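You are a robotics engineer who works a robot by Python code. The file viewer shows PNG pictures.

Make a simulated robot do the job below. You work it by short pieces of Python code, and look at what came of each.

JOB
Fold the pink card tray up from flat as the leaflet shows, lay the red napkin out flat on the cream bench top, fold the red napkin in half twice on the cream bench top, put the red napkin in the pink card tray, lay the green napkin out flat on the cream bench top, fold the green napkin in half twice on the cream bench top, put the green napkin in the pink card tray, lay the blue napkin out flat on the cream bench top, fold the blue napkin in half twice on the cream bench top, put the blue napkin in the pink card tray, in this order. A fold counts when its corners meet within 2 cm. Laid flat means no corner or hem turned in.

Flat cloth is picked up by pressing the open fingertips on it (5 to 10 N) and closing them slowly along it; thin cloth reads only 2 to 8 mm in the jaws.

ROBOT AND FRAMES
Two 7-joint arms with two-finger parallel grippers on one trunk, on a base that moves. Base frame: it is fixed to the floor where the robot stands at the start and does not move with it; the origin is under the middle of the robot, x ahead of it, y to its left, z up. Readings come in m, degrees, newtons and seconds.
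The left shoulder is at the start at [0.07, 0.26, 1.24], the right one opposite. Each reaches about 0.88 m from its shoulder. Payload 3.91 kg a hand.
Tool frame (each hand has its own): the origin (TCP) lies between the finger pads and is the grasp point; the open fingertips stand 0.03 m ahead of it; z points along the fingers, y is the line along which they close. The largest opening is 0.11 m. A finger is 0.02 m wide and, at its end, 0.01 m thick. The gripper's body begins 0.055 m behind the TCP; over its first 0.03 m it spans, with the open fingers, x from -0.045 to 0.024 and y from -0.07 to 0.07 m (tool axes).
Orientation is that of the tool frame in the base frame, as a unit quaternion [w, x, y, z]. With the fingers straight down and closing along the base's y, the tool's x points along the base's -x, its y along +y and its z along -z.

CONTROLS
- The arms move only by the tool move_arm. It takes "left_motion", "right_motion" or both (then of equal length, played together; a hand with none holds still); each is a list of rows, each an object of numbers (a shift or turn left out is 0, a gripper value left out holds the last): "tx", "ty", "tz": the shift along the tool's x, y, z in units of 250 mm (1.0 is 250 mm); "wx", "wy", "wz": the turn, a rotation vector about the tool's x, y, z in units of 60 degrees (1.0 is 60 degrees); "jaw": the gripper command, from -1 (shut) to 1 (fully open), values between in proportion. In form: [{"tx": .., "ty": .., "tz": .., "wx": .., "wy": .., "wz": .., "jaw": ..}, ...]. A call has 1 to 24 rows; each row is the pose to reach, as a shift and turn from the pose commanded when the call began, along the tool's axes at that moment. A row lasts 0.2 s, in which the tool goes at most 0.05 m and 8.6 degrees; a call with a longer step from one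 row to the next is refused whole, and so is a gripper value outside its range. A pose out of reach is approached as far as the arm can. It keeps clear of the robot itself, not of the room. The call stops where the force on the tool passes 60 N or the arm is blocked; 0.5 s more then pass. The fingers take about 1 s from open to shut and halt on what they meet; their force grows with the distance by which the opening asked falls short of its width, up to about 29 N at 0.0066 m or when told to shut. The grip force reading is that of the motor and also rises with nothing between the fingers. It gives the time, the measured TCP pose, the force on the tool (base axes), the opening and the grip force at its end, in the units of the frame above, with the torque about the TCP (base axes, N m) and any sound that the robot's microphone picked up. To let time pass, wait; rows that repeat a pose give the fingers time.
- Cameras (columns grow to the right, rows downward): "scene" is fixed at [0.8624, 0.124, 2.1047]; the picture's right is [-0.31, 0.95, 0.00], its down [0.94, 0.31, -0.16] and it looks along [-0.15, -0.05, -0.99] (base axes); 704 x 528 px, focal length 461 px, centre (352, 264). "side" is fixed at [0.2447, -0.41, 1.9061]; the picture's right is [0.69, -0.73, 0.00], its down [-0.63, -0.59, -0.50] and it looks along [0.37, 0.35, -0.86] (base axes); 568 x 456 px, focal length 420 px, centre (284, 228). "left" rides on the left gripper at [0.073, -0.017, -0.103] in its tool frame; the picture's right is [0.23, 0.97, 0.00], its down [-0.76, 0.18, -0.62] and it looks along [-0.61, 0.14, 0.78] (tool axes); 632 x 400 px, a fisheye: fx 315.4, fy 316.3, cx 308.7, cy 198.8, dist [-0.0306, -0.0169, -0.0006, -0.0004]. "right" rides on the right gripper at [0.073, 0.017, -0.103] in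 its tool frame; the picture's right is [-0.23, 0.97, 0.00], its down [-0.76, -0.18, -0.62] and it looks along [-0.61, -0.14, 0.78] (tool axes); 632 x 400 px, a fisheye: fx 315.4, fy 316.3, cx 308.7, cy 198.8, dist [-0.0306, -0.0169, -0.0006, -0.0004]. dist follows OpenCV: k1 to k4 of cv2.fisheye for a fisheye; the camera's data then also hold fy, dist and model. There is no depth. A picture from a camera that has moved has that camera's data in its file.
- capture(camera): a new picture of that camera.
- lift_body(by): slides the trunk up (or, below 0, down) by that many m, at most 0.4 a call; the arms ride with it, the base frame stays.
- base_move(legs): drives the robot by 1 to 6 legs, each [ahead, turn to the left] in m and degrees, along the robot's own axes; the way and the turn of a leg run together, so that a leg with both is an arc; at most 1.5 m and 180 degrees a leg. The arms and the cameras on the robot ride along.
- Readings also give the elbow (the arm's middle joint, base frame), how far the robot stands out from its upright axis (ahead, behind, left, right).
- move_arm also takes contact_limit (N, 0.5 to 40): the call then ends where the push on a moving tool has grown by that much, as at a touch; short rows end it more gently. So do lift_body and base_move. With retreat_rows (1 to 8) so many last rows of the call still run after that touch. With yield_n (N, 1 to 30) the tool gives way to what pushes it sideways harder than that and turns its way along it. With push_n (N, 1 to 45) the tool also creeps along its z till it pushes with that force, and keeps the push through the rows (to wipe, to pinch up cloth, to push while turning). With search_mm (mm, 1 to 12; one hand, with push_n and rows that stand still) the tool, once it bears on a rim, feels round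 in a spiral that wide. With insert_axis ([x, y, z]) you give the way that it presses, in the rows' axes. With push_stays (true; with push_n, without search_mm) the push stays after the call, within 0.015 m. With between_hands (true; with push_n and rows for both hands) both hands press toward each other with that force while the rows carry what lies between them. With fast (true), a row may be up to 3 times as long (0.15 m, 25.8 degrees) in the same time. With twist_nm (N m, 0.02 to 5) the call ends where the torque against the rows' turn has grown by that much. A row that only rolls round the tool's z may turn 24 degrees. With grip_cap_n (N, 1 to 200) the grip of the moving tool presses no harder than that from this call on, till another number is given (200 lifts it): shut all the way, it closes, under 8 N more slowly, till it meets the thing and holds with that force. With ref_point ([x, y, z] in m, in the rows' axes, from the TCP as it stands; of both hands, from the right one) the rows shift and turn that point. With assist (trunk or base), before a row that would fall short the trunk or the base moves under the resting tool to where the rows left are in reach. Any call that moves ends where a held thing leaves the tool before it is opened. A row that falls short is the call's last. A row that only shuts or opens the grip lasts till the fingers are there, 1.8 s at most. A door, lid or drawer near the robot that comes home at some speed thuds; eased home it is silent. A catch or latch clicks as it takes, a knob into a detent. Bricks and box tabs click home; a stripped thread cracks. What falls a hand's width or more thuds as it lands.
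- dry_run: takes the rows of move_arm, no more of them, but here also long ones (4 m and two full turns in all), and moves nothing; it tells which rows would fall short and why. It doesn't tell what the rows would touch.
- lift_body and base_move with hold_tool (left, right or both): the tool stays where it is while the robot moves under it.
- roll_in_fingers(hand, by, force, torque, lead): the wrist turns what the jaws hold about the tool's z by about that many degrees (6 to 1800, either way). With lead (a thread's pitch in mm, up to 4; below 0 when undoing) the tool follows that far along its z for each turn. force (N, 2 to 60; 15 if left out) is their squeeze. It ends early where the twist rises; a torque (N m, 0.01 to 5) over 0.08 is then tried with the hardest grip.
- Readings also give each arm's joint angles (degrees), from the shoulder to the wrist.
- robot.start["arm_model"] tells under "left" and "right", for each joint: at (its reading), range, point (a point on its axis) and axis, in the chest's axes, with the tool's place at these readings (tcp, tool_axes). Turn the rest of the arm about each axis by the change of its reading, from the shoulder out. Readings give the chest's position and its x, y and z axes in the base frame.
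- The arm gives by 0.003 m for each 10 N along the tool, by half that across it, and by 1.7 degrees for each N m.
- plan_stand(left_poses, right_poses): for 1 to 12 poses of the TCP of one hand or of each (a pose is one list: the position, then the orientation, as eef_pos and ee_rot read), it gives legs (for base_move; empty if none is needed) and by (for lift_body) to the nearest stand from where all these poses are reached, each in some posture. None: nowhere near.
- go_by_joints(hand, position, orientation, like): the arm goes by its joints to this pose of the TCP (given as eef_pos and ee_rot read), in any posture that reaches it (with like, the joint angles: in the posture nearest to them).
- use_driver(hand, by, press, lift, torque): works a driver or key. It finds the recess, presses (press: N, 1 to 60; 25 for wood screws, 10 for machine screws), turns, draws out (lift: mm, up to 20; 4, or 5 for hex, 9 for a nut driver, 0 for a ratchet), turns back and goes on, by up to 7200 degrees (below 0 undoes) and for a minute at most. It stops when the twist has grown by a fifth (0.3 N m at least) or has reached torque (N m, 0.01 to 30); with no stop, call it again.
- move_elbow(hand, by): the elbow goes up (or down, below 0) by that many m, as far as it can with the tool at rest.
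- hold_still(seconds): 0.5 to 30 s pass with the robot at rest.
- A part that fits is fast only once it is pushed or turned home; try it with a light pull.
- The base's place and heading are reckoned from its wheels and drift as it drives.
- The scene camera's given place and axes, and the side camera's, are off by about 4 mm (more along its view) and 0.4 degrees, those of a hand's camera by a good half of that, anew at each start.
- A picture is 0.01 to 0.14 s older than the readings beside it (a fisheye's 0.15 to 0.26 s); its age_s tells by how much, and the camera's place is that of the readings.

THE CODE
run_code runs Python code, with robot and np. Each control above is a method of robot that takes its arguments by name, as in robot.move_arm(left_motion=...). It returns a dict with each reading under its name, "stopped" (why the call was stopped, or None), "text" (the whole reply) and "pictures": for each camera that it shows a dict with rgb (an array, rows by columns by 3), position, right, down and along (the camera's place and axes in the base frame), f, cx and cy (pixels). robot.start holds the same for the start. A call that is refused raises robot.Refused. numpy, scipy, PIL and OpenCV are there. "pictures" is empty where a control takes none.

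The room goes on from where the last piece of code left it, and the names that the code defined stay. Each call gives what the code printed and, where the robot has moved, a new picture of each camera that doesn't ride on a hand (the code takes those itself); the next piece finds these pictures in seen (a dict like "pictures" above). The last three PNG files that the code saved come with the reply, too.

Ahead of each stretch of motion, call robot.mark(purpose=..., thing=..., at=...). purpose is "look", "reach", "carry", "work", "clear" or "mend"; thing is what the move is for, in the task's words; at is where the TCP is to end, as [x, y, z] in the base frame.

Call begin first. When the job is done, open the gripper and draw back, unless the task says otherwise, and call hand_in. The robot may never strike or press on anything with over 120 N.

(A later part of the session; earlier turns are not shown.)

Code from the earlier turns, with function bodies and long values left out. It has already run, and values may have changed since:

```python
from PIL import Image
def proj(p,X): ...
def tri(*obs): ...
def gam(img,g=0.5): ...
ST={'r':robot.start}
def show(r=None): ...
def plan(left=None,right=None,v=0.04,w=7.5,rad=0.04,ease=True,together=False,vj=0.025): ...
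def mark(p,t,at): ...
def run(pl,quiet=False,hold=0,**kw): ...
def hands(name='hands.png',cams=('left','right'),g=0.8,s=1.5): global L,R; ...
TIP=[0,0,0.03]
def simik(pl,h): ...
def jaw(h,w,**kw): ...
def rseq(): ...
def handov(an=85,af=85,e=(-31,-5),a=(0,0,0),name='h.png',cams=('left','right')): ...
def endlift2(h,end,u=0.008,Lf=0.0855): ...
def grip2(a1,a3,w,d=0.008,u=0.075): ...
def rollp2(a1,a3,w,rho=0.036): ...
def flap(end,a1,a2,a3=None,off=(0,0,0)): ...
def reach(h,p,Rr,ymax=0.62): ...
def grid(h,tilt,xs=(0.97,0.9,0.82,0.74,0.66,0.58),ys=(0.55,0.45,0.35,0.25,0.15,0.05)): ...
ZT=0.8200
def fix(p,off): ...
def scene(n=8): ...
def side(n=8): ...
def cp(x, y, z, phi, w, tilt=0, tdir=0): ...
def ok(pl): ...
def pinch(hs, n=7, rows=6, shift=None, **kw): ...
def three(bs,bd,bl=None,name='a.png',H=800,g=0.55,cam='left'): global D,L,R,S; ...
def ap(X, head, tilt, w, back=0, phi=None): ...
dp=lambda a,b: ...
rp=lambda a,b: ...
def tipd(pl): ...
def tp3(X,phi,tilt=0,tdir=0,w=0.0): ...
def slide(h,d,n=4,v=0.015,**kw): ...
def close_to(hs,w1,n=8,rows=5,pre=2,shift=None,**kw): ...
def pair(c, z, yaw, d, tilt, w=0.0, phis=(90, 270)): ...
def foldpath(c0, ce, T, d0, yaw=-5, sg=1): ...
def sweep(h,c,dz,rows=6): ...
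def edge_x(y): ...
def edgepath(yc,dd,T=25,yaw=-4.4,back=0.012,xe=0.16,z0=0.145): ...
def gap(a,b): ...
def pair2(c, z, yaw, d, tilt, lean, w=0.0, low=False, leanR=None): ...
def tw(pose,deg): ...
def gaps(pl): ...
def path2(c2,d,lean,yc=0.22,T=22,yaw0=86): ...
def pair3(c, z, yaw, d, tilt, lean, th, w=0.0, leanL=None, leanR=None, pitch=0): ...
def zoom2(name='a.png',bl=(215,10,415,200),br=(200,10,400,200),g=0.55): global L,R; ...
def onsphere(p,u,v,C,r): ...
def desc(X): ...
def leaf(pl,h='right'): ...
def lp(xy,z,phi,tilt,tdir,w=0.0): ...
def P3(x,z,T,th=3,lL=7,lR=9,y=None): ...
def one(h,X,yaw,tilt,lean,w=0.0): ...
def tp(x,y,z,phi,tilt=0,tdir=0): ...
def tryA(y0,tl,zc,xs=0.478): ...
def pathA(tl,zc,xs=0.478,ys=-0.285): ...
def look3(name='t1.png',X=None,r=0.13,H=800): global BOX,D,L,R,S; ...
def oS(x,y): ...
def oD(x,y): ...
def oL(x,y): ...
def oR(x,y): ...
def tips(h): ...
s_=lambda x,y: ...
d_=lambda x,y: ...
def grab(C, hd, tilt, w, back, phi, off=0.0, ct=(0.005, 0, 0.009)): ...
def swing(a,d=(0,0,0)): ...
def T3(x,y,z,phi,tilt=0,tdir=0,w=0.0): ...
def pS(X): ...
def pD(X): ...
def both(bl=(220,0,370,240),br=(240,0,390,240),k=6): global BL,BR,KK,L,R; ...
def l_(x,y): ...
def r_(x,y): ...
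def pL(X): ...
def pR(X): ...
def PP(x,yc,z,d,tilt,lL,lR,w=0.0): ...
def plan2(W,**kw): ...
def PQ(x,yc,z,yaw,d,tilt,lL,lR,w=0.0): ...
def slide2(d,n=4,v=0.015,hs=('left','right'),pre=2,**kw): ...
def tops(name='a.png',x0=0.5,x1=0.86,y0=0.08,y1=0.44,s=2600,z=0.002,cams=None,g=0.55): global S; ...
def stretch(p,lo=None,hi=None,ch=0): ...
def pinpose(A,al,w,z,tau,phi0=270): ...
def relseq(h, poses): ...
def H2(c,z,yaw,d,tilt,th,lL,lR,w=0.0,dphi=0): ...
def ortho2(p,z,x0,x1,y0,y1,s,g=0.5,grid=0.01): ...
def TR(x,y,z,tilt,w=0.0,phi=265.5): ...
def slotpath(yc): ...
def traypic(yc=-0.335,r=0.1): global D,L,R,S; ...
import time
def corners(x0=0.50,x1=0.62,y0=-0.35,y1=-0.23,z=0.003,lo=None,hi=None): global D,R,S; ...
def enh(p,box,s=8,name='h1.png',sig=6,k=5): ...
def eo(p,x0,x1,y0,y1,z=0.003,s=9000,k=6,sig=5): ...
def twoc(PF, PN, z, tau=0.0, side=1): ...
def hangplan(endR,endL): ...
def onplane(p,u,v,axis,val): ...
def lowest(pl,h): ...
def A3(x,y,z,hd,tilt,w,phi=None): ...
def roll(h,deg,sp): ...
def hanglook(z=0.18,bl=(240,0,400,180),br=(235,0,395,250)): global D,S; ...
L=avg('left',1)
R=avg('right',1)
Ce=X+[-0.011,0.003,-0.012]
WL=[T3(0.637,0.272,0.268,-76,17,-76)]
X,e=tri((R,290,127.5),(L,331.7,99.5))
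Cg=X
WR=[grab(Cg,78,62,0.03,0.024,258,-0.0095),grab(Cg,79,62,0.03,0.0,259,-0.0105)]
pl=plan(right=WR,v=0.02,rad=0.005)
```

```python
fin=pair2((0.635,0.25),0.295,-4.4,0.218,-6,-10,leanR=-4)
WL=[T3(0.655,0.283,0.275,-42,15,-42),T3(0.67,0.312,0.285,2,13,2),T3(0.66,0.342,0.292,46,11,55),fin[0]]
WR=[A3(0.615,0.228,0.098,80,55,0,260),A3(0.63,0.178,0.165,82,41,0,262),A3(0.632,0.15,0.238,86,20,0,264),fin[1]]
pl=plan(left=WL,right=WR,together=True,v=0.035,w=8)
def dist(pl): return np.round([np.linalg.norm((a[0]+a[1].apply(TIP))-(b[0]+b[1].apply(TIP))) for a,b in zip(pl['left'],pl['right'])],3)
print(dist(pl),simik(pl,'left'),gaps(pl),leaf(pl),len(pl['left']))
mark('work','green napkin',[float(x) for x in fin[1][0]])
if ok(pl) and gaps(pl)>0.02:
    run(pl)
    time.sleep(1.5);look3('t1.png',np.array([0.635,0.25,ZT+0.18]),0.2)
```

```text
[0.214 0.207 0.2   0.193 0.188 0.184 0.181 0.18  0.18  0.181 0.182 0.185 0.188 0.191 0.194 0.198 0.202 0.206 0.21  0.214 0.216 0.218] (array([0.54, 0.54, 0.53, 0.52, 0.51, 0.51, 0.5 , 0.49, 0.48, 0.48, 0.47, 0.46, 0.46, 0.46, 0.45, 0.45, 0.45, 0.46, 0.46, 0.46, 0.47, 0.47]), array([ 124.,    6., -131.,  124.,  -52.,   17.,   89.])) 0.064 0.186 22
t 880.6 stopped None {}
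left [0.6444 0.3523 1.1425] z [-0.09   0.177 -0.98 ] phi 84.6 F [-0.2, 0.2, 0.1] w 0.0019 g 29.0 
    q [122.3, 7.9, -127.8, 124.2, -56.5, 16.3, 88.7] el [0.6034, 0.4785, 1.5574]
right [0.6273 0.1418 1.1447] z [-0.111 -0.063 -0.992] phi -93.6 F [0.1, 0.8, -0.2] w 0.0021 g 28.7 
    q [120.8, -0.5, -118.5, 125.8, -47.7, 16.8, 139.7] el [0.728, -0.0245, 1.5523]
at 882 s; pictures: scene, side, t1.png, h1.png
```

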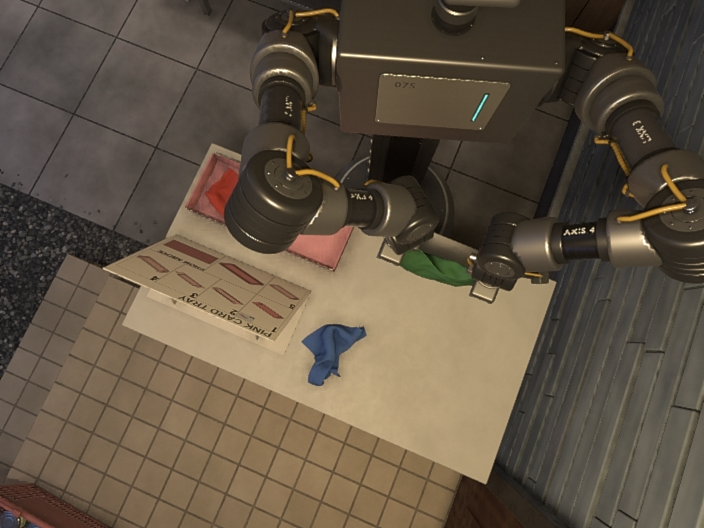

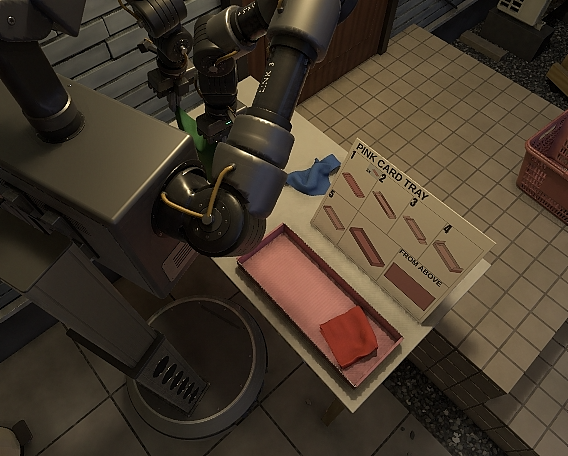

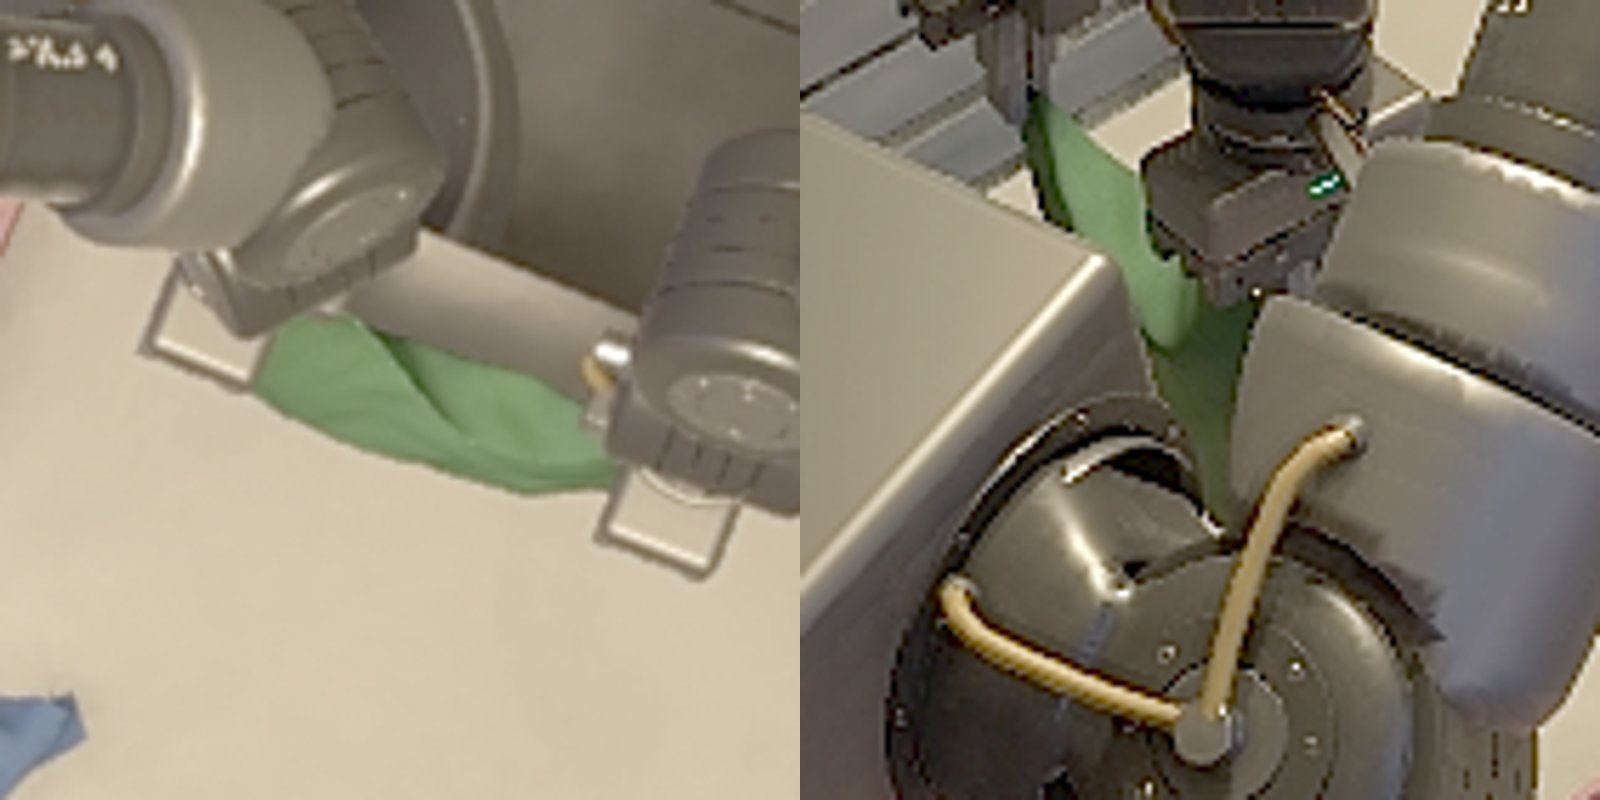

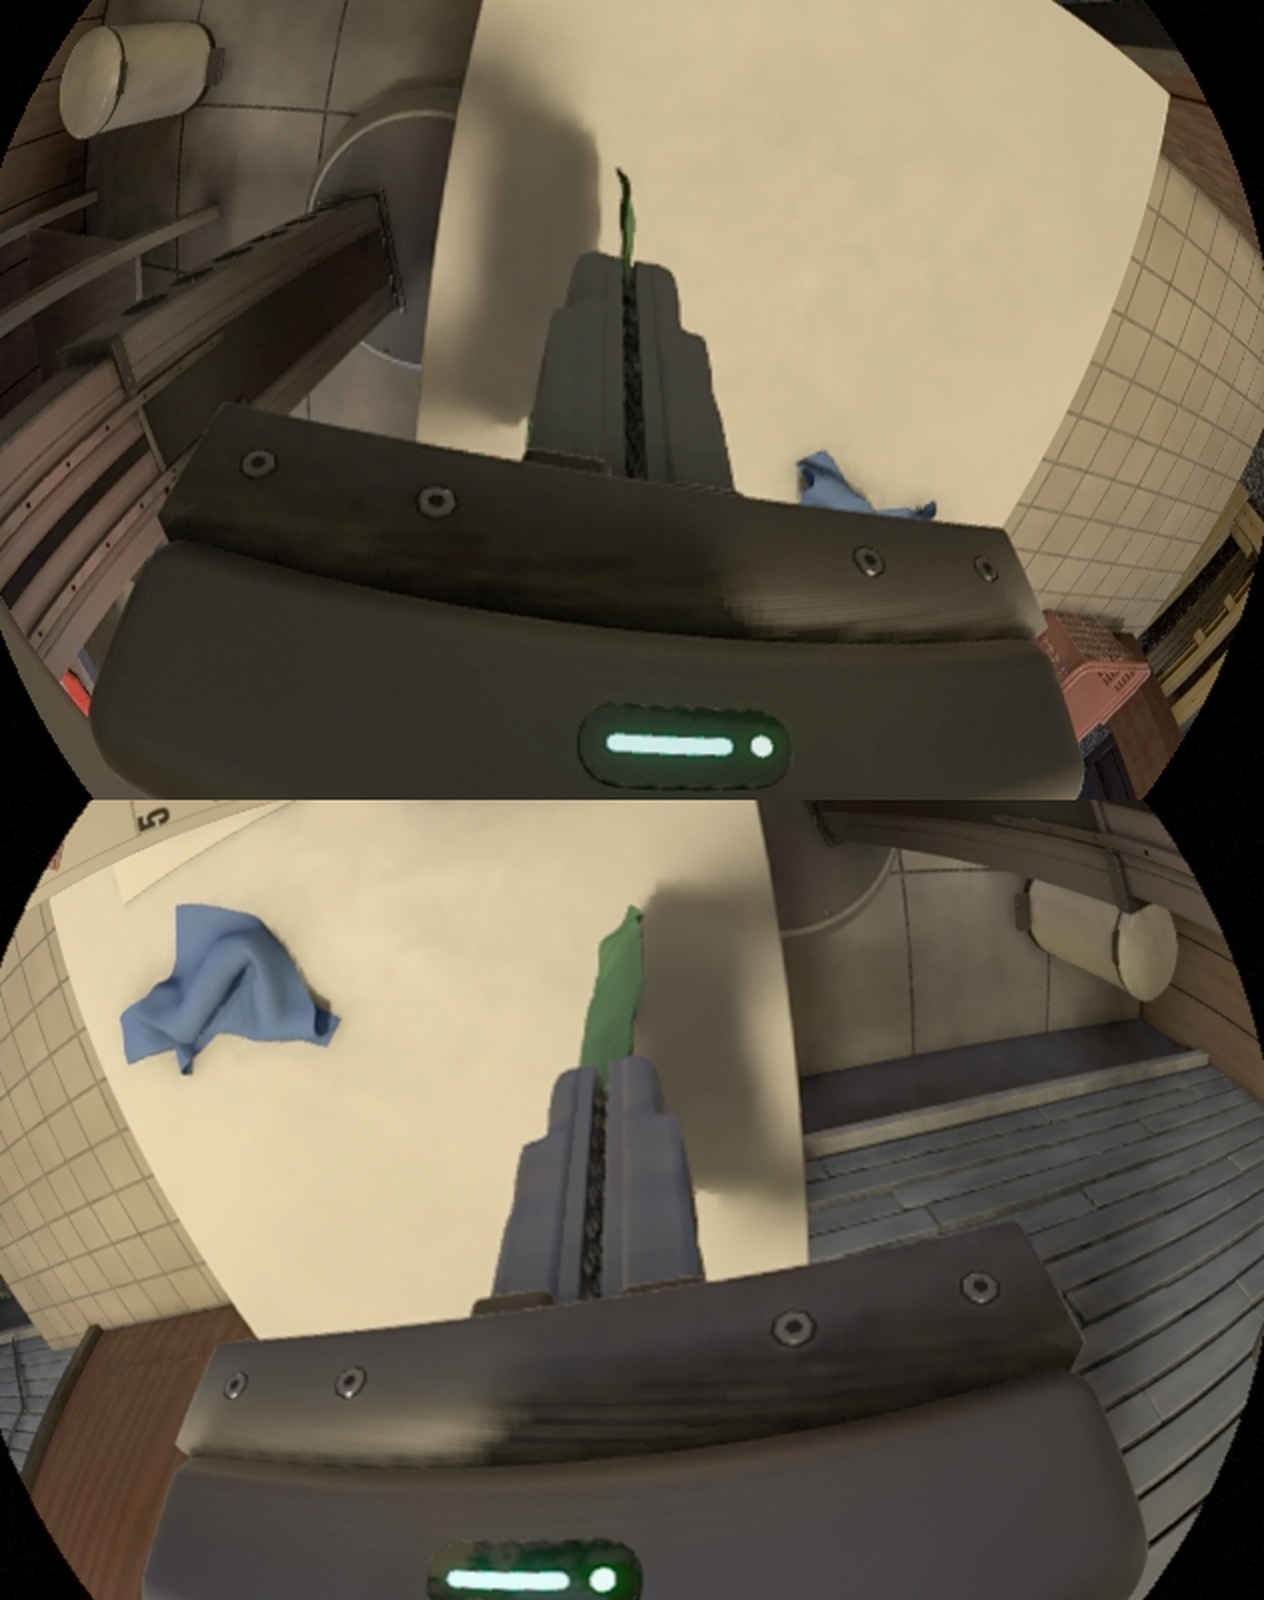

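```python
import inspect
print(ST['r']['text'][:1500])
print(tips('left'), tips('right'))
scene('s.png') if False else None
```

```text
time: 880.6
left_eef_pos: [0.6444, 0.3523, 1.1425]
left_ee_rot: [-0.096, 0.733, 0.673, 0.027]
left_contact_force: [-0.2, 0.2, 0.1]
left_wrist_torque: [0.02, -0.04, -0.02]
left_width: 0.0019
left_finger_force: 29.0
left_joint angles: [122.3, 7.9, -127.8, 124.2, -56.5, 16.3, 88.7]
left_elbow: [0.6034, 0.4785, 1.5574]
right_eef_pos: [0.6273, 0.1418, 1.1447]
right_ee_rot: [-0.062, -0.682, 0.729, 0.015]
right_contact_force: [0.1, 0.8, -0.2]
right_wrist_torque: [0.0, -0.01, -0.01]
right_width: 0.0021
right_finger_force: 28.7
right_joint angles: [120.8, -0.5, -118.5, 125.8, -47.7, 16.8, 139.7]
right_elbow: [0.728, -0.0245, 1.5523]
left joints allow a turn about the tool's z of: [260.0, -80.0]
right joints allow a turn about the tool's z of: [30.0, -310.0]
trunk travel left (down, up): [-0.881, 0.059]
robot x, y, heading: [0.288, 0.1048, 13.4]
stands out: [0.481, 0.284, 0.369, 0.326]
chest position: [0.2845, 0.1079, 1.3713]
chest axes: [[0.9725, 0.2328, 0.0], [-0.2328, 0.9725, -0.0006], [-0.0001, 0.0006, 1.0]]
stops so far: 2, the hardest at 84 N
[0.6417 0.3576 1.1131] [0.624  0.1399 1.1149]
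at 882 s; pictures: none, as the robot has not moved
```

```python
S=scene(8);D=side(8)
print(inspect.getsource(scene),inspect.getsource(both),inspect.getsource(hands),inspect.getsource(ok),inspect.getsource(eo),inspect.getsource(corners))
a=Image.fromarray(gam(S['rgb'],0.6)).resize((1408,1056),Image.BICUBIC);a.save('a.png')
Image.fromarray(gam(D['rgb'],0.5)).resize((1420,1140),Image.BICUBIC).save('b.png')
```

```text
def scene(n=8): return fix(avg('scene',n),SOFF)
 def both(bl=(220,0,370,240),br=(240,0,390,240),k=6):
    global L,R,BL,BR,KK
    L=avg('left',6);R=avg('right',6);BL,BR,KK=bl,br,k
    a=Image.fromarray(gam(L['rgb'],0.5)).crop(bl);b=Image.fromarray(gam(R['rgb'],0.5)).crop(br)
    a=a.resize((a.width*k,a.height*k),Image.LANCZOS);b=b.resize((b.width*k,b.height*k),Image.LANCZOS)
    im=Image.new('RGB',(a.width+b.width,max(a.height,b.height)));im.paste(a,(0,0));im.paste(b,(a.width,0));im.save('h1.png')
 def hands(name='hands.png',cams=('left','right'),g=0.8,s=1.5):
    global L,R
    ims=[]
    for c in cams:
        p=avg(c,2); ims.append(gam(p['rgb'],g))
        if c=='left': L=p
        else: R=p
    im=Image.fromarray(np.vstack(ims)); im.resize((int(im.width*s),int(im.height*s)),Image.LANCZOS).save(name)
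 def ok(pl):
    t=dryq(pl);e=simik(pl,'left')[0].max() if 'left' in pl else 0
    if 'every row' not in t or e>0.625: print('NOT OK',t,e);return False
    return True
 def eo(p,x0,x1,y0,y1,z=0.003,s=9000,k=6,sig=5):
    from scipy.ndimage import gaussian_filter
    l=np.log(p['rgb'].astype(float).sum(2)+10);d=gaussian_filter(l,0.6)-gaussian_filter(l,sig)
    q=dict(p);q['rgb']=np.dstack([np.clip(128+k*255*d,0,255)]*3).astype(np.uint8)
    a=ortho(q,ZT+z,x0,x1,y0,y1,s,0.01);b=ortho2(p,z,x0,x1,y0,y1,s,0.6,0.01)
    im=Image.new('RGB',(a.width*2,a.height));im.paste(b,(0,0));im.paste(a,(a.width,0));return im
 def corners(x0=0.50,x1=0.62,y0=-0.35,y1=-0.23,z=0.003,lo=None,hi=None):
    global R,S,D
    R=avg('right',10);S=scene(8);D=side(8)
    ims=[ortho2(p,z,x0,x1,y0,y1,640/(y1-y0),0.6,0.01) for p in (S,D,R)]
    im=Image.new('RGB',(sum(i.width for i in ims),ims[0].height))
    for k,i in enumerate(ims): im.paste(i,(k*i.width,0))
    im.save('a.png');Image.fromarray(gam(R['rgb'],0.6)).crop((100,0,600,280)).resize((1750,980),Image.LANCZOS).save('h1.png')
at 882 s; pictures: a.png, b.png
```

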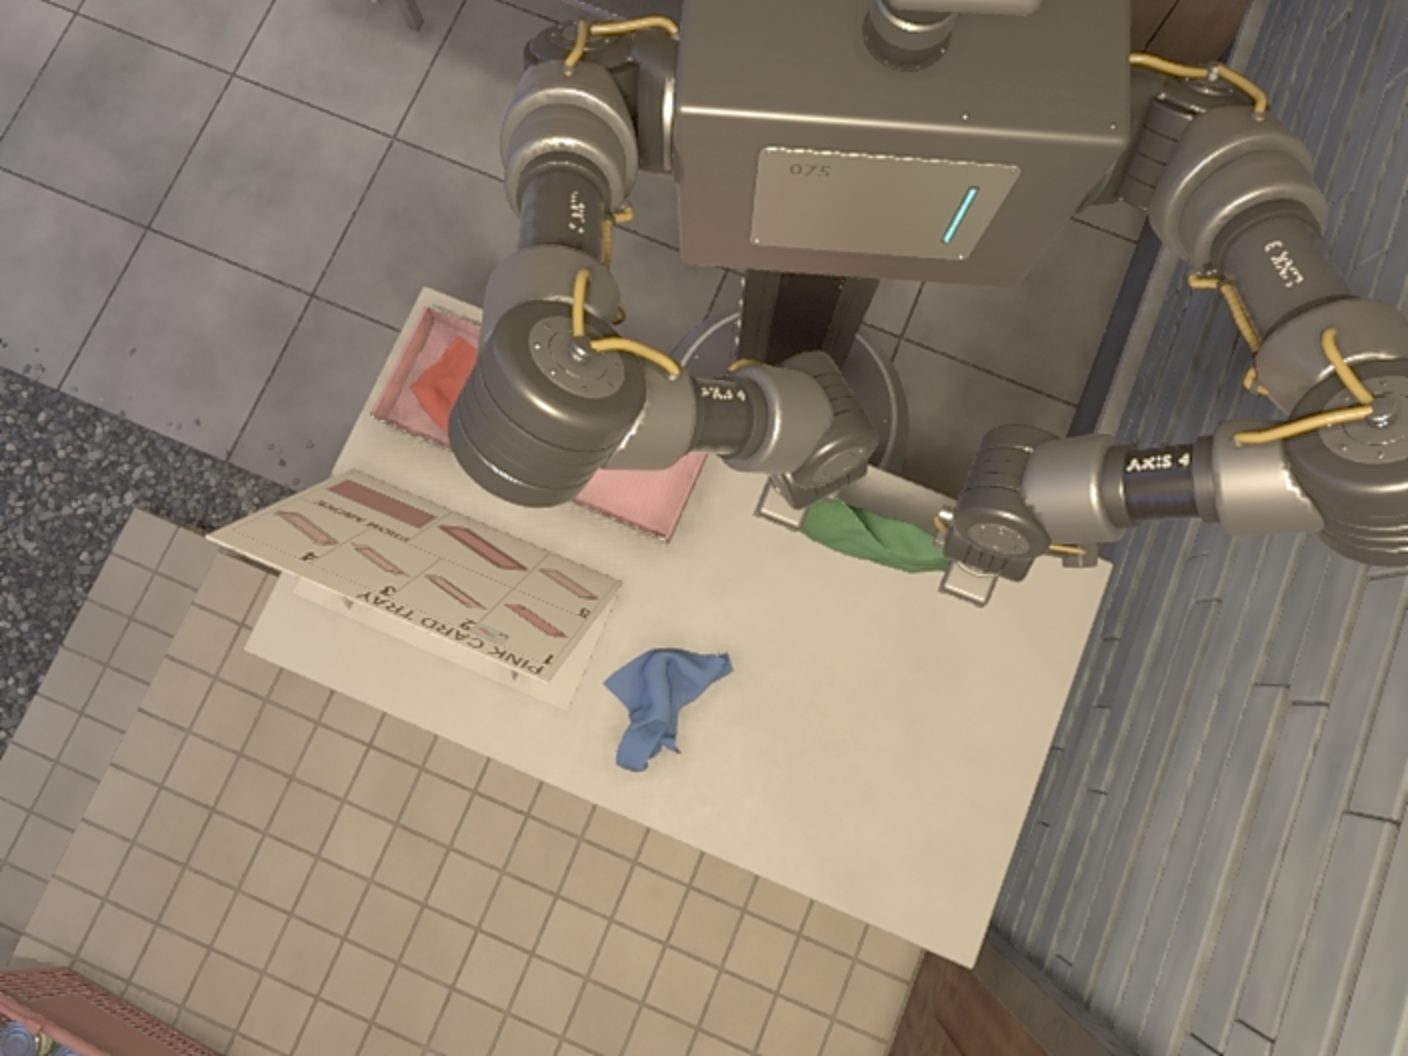

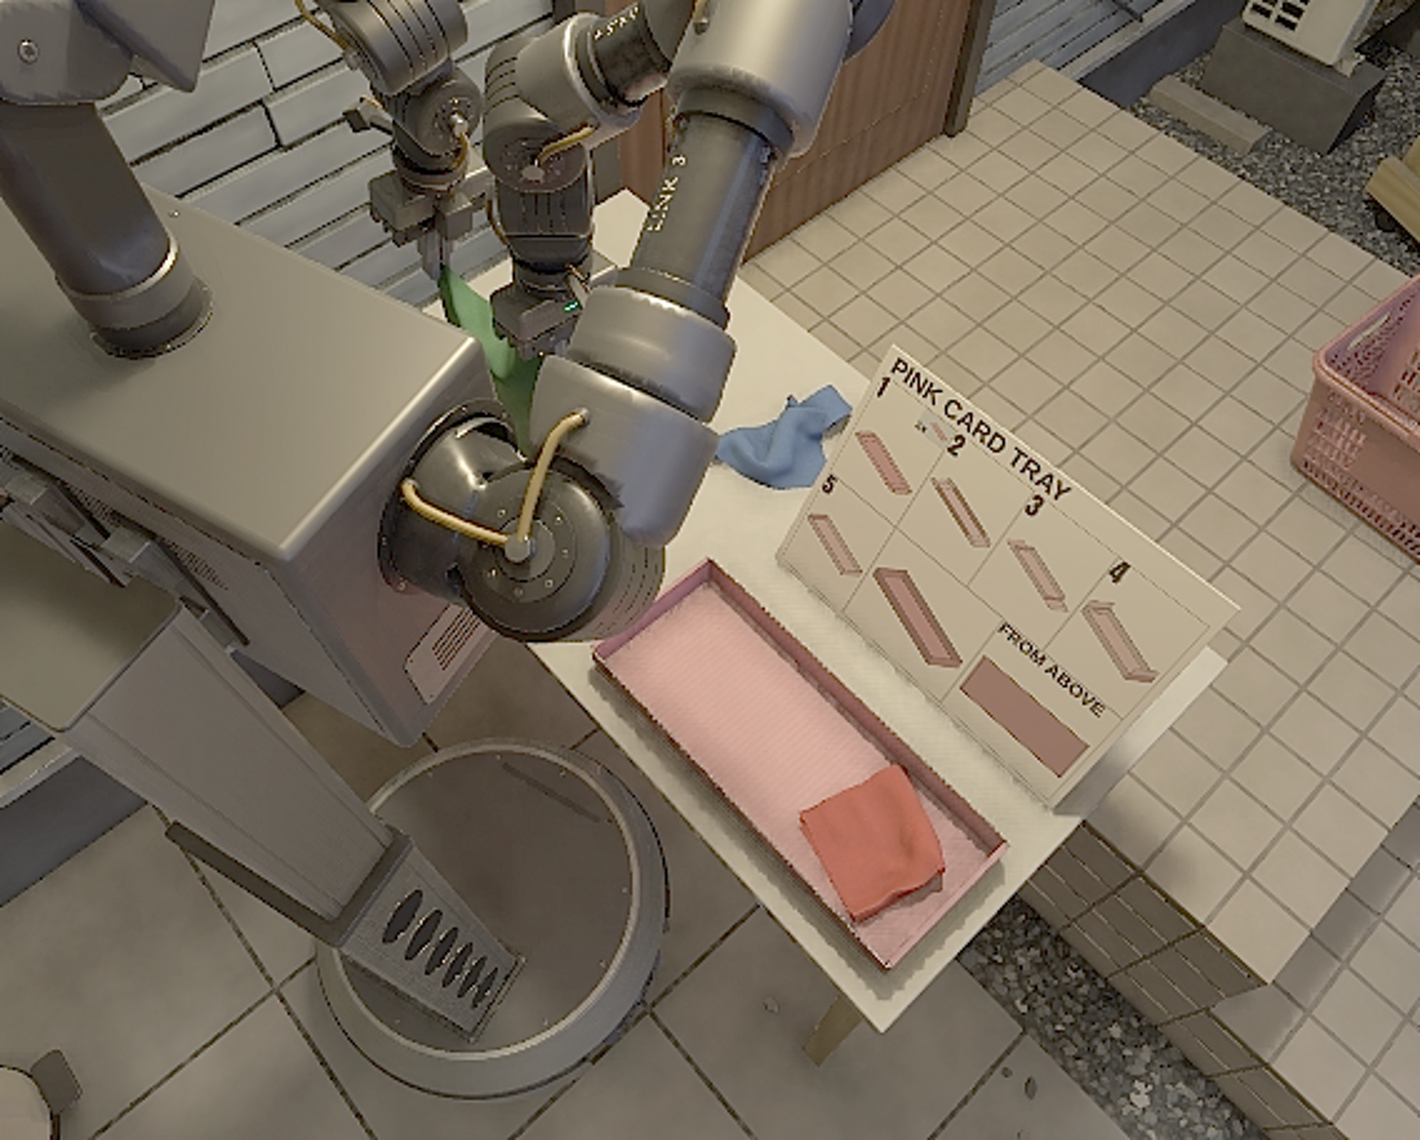

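```python
ex=edge_x(0.265);print(ex)
W=[PP(0.54,0.256,0.29,0.228,-18,-6,-6),PP(ex-0.055,0.265,0.255,0.232,-32,0,-11)]
pl=plan2(W,v=0.03)
print(len(pl['left']),ok(pl),gaps(pl),dist(pl))
both((150,0,480,300),(150,0,480,300),3)
```

```text
0.502005
8 True 0.067 [0.22  0.223 0.226 0.228 0.23  0.231 0.232 0.232]
at 882 s; pictures: scene, side, h1.png
```

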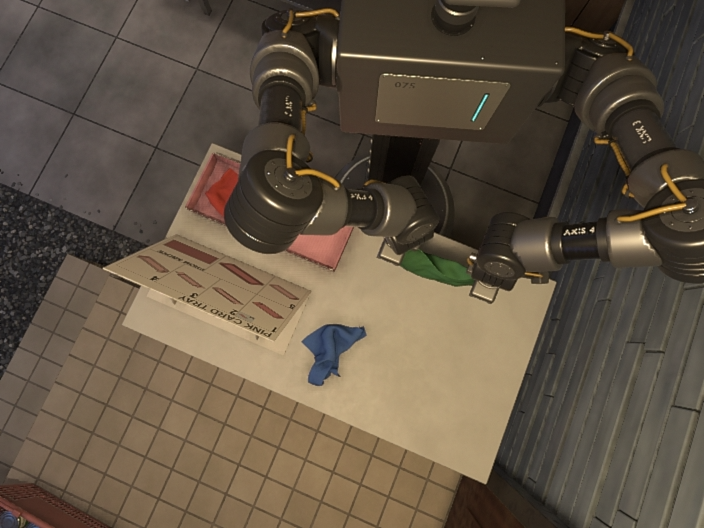

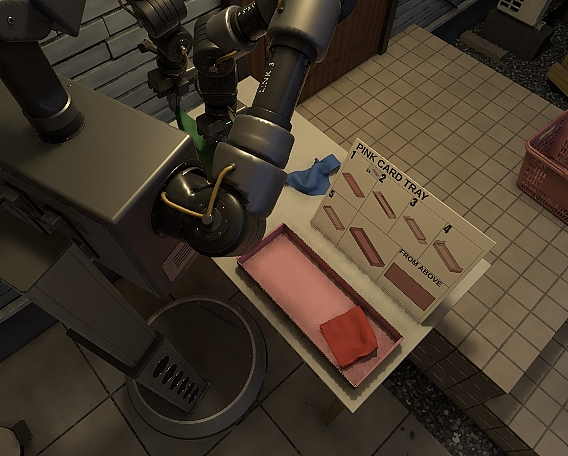

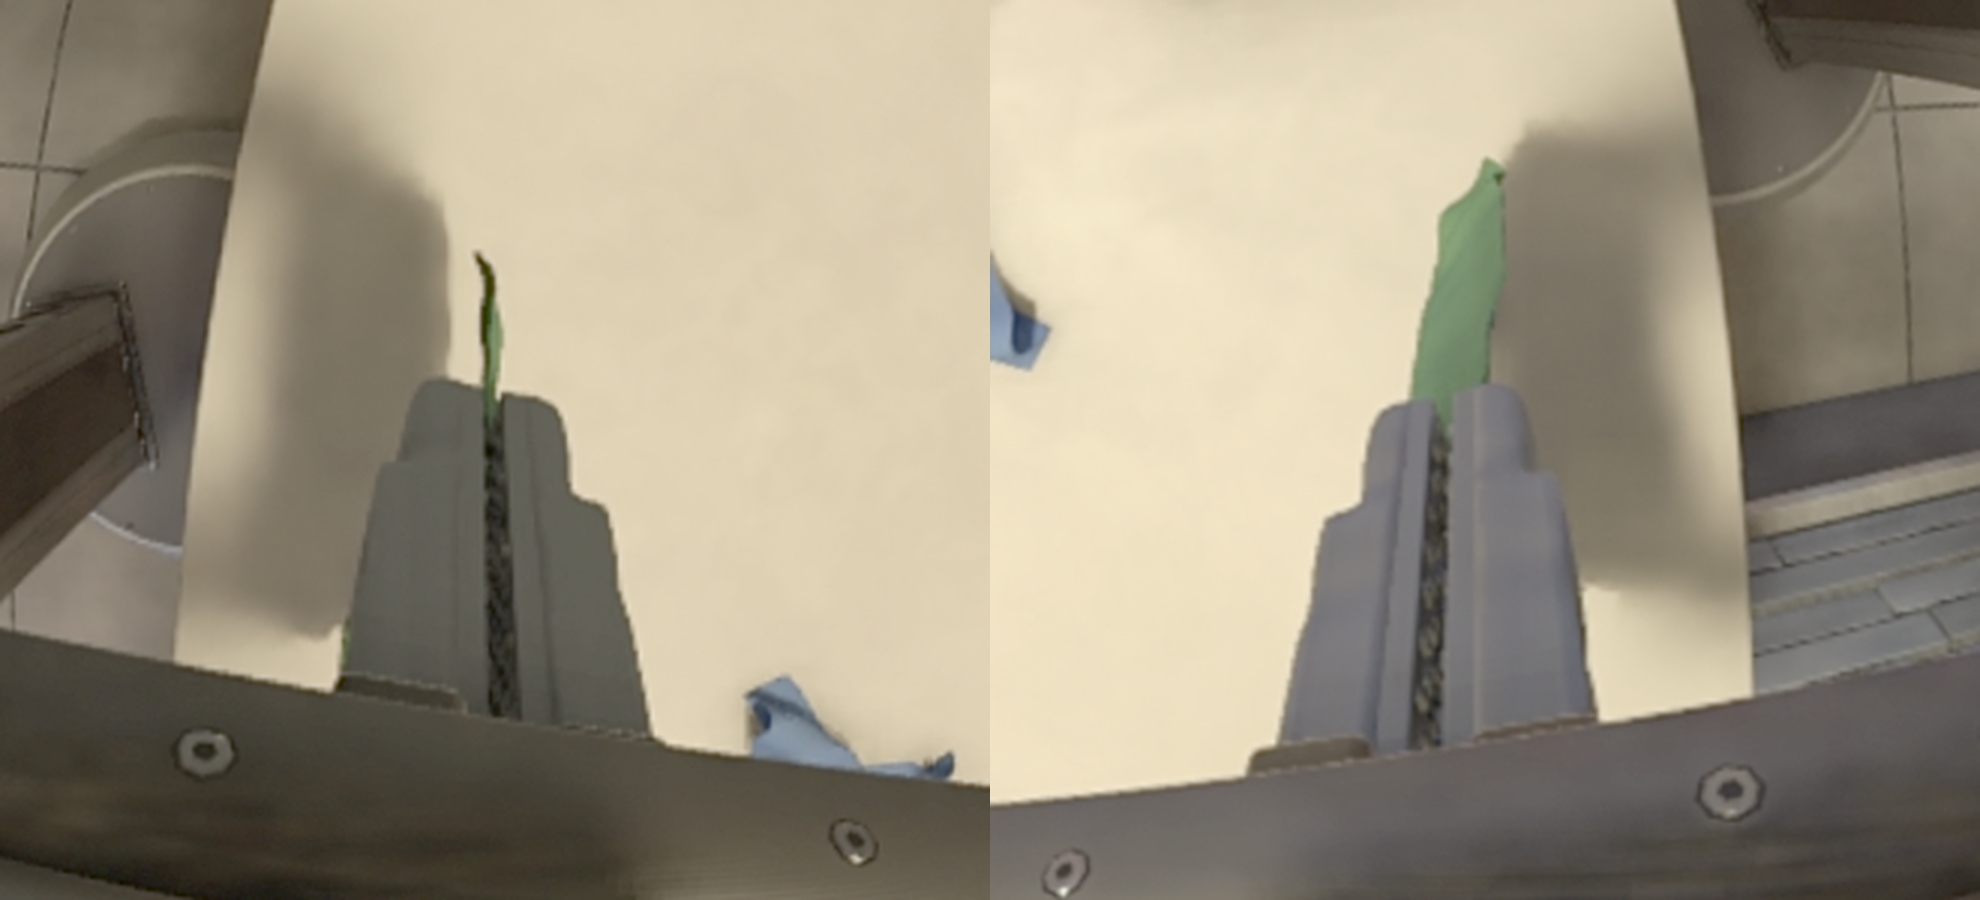

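```python
for lL in (-8,-4,0):
    W=[PP(0.54,0.256,0.29,0.228,-18,lL,-6),PP(ex-0.055,0.262,0.26,0.232,-32,lL,-9),PP(ex-0.055,0.262,0.19,0.232,-32,lL,-9)]
    pl=plan2(W,v=0.03)
    o=ok(pl);print(lL,len(pl['left']),o,gaps(pl),simik(pl,'left')[0].max())
    if o: break
if o:
    mark('work','lay the green napkin out flat',pl['left'][-1][0]);run(pl)
    both((150,0,480,300),(150,0,480,300),3)
    S=scene(8);D=side(8)
    Image.fromarray(gam(S['rgb'],0.6)).crop((330,170,570,350)).resize((1440,1080),Image.BICUBIC).save('a.png')
```

```text
-8 10 True 0.063 0.5
t 884.5 stopped None {}
left [0.4707 0.3707 1.0349] z [-0.508  0.177 -0.843] phi 81.5 F [0.6, -0.1, -0.1] w 0.0019 g 29.4 
    q [96.0, 12.7, -126.8, 134.9, -63.5, 12.7, 95.2] el [0.6441, 0.5214, 1.3931]
right [0.4535 0.146  1.0339] z [-0.532 -0.122 -0.838] phi -89.3 F [0.2, -0.3, -0.6] w 0.0021 g 29.0 
    q [94.4, -10.1, -121.1, 125.2, -39.4, 11.3, 145.0] el [0.7508, 0.0433, 1.3795]
at 886 s; pictures: scene, side, h1.png, a.png
```

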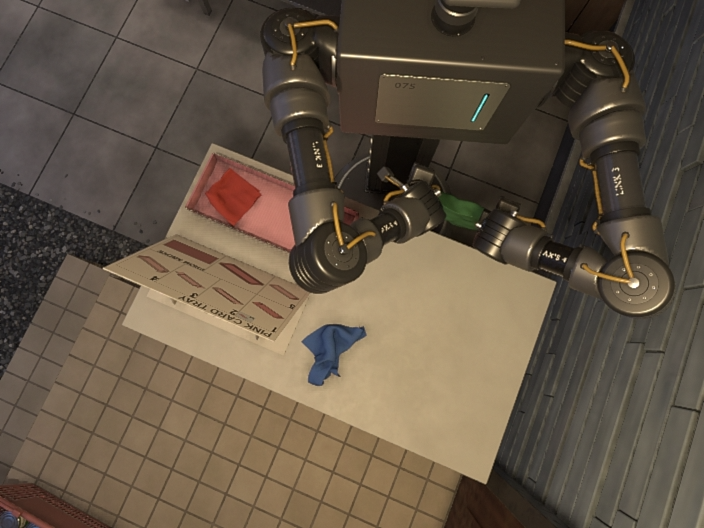

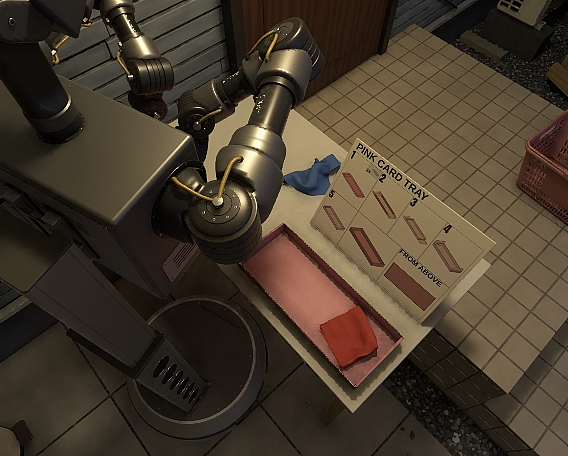

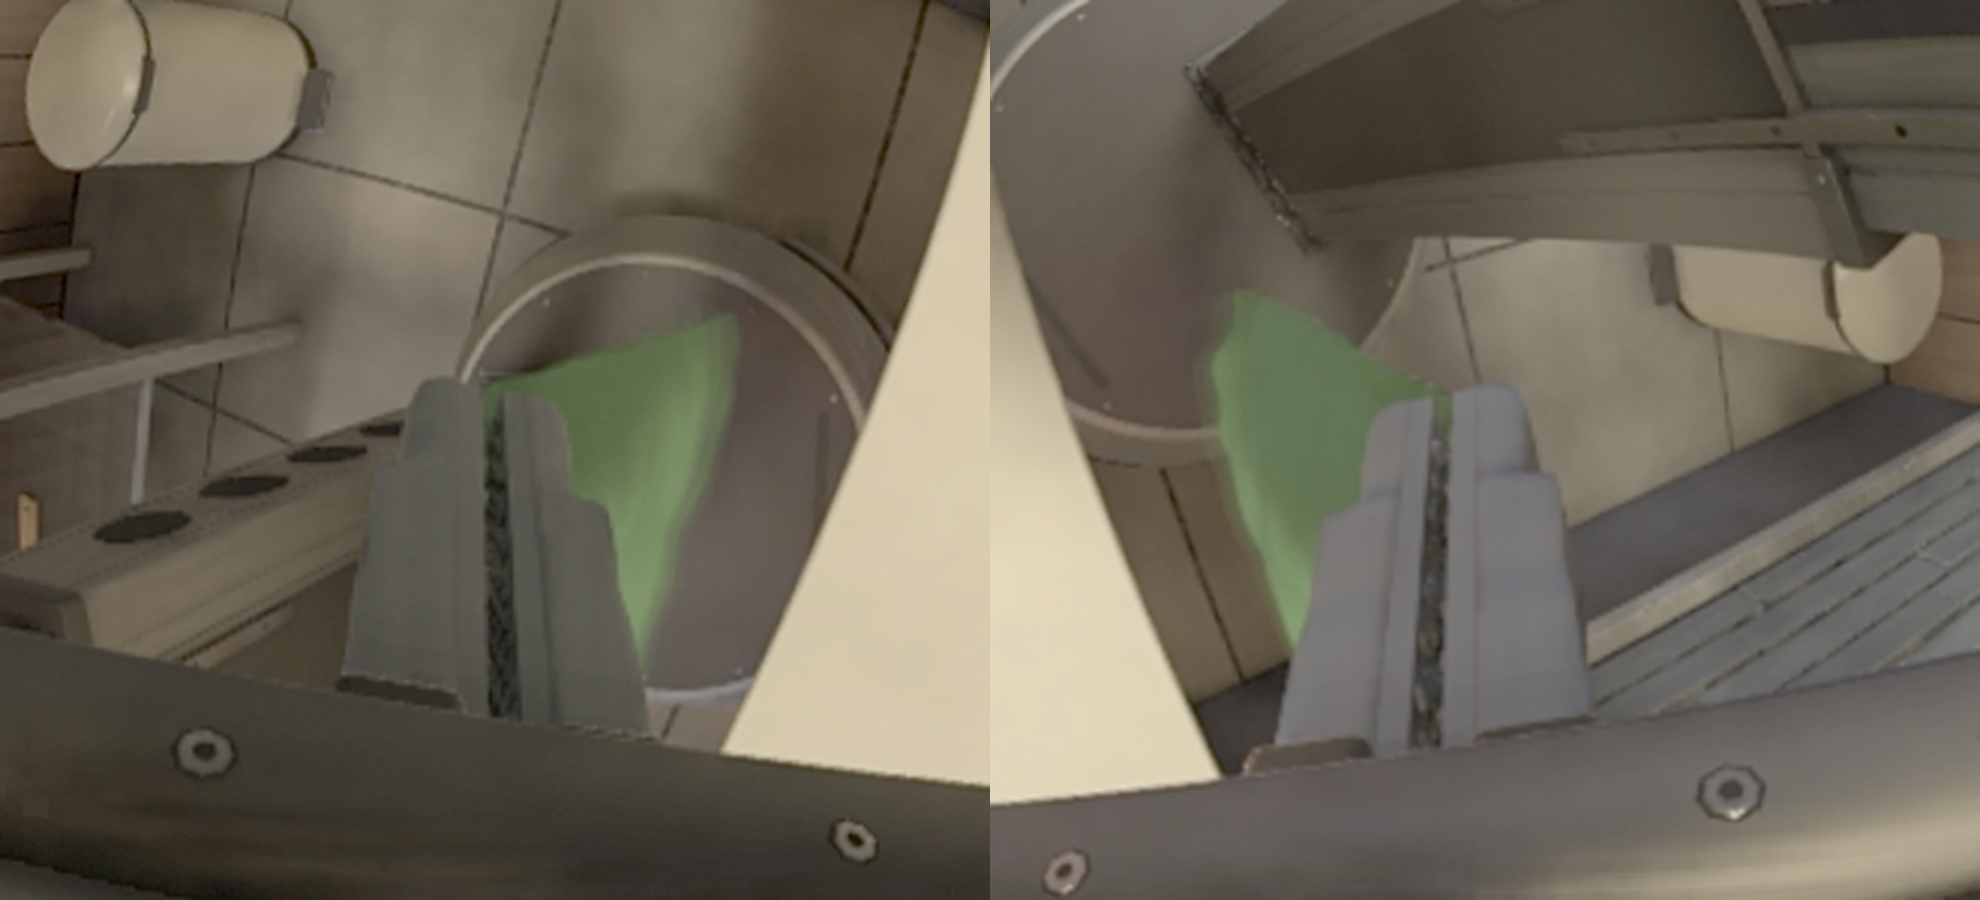

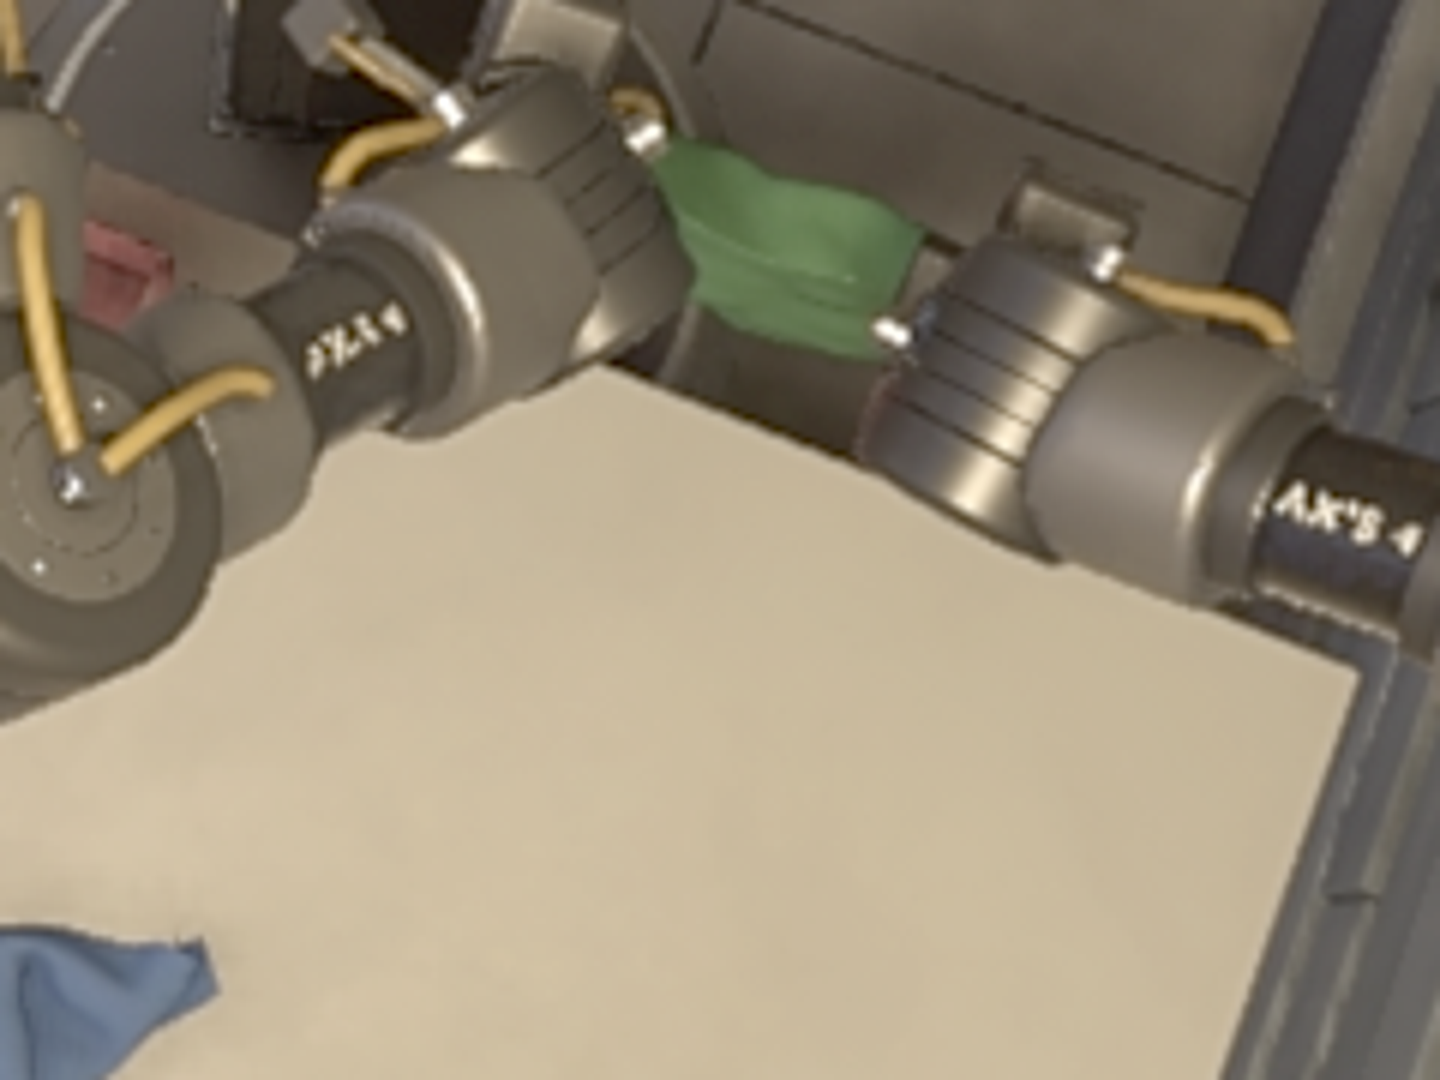

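```python
both((250,40,430,260),(180,40,360,260),5)
S=scene(8);D=side(8)
ortho2(S,0.18,0.37,0.55,0.12,0.40,5000,0.55,0.01).save('a.png')
print(tips('left'),tips('right'))
```

```text
[0.4555 0.376  1.0096] [0.4376 0.1423 1.0088]
at 886 s; pictures: h1.png, a.png
```

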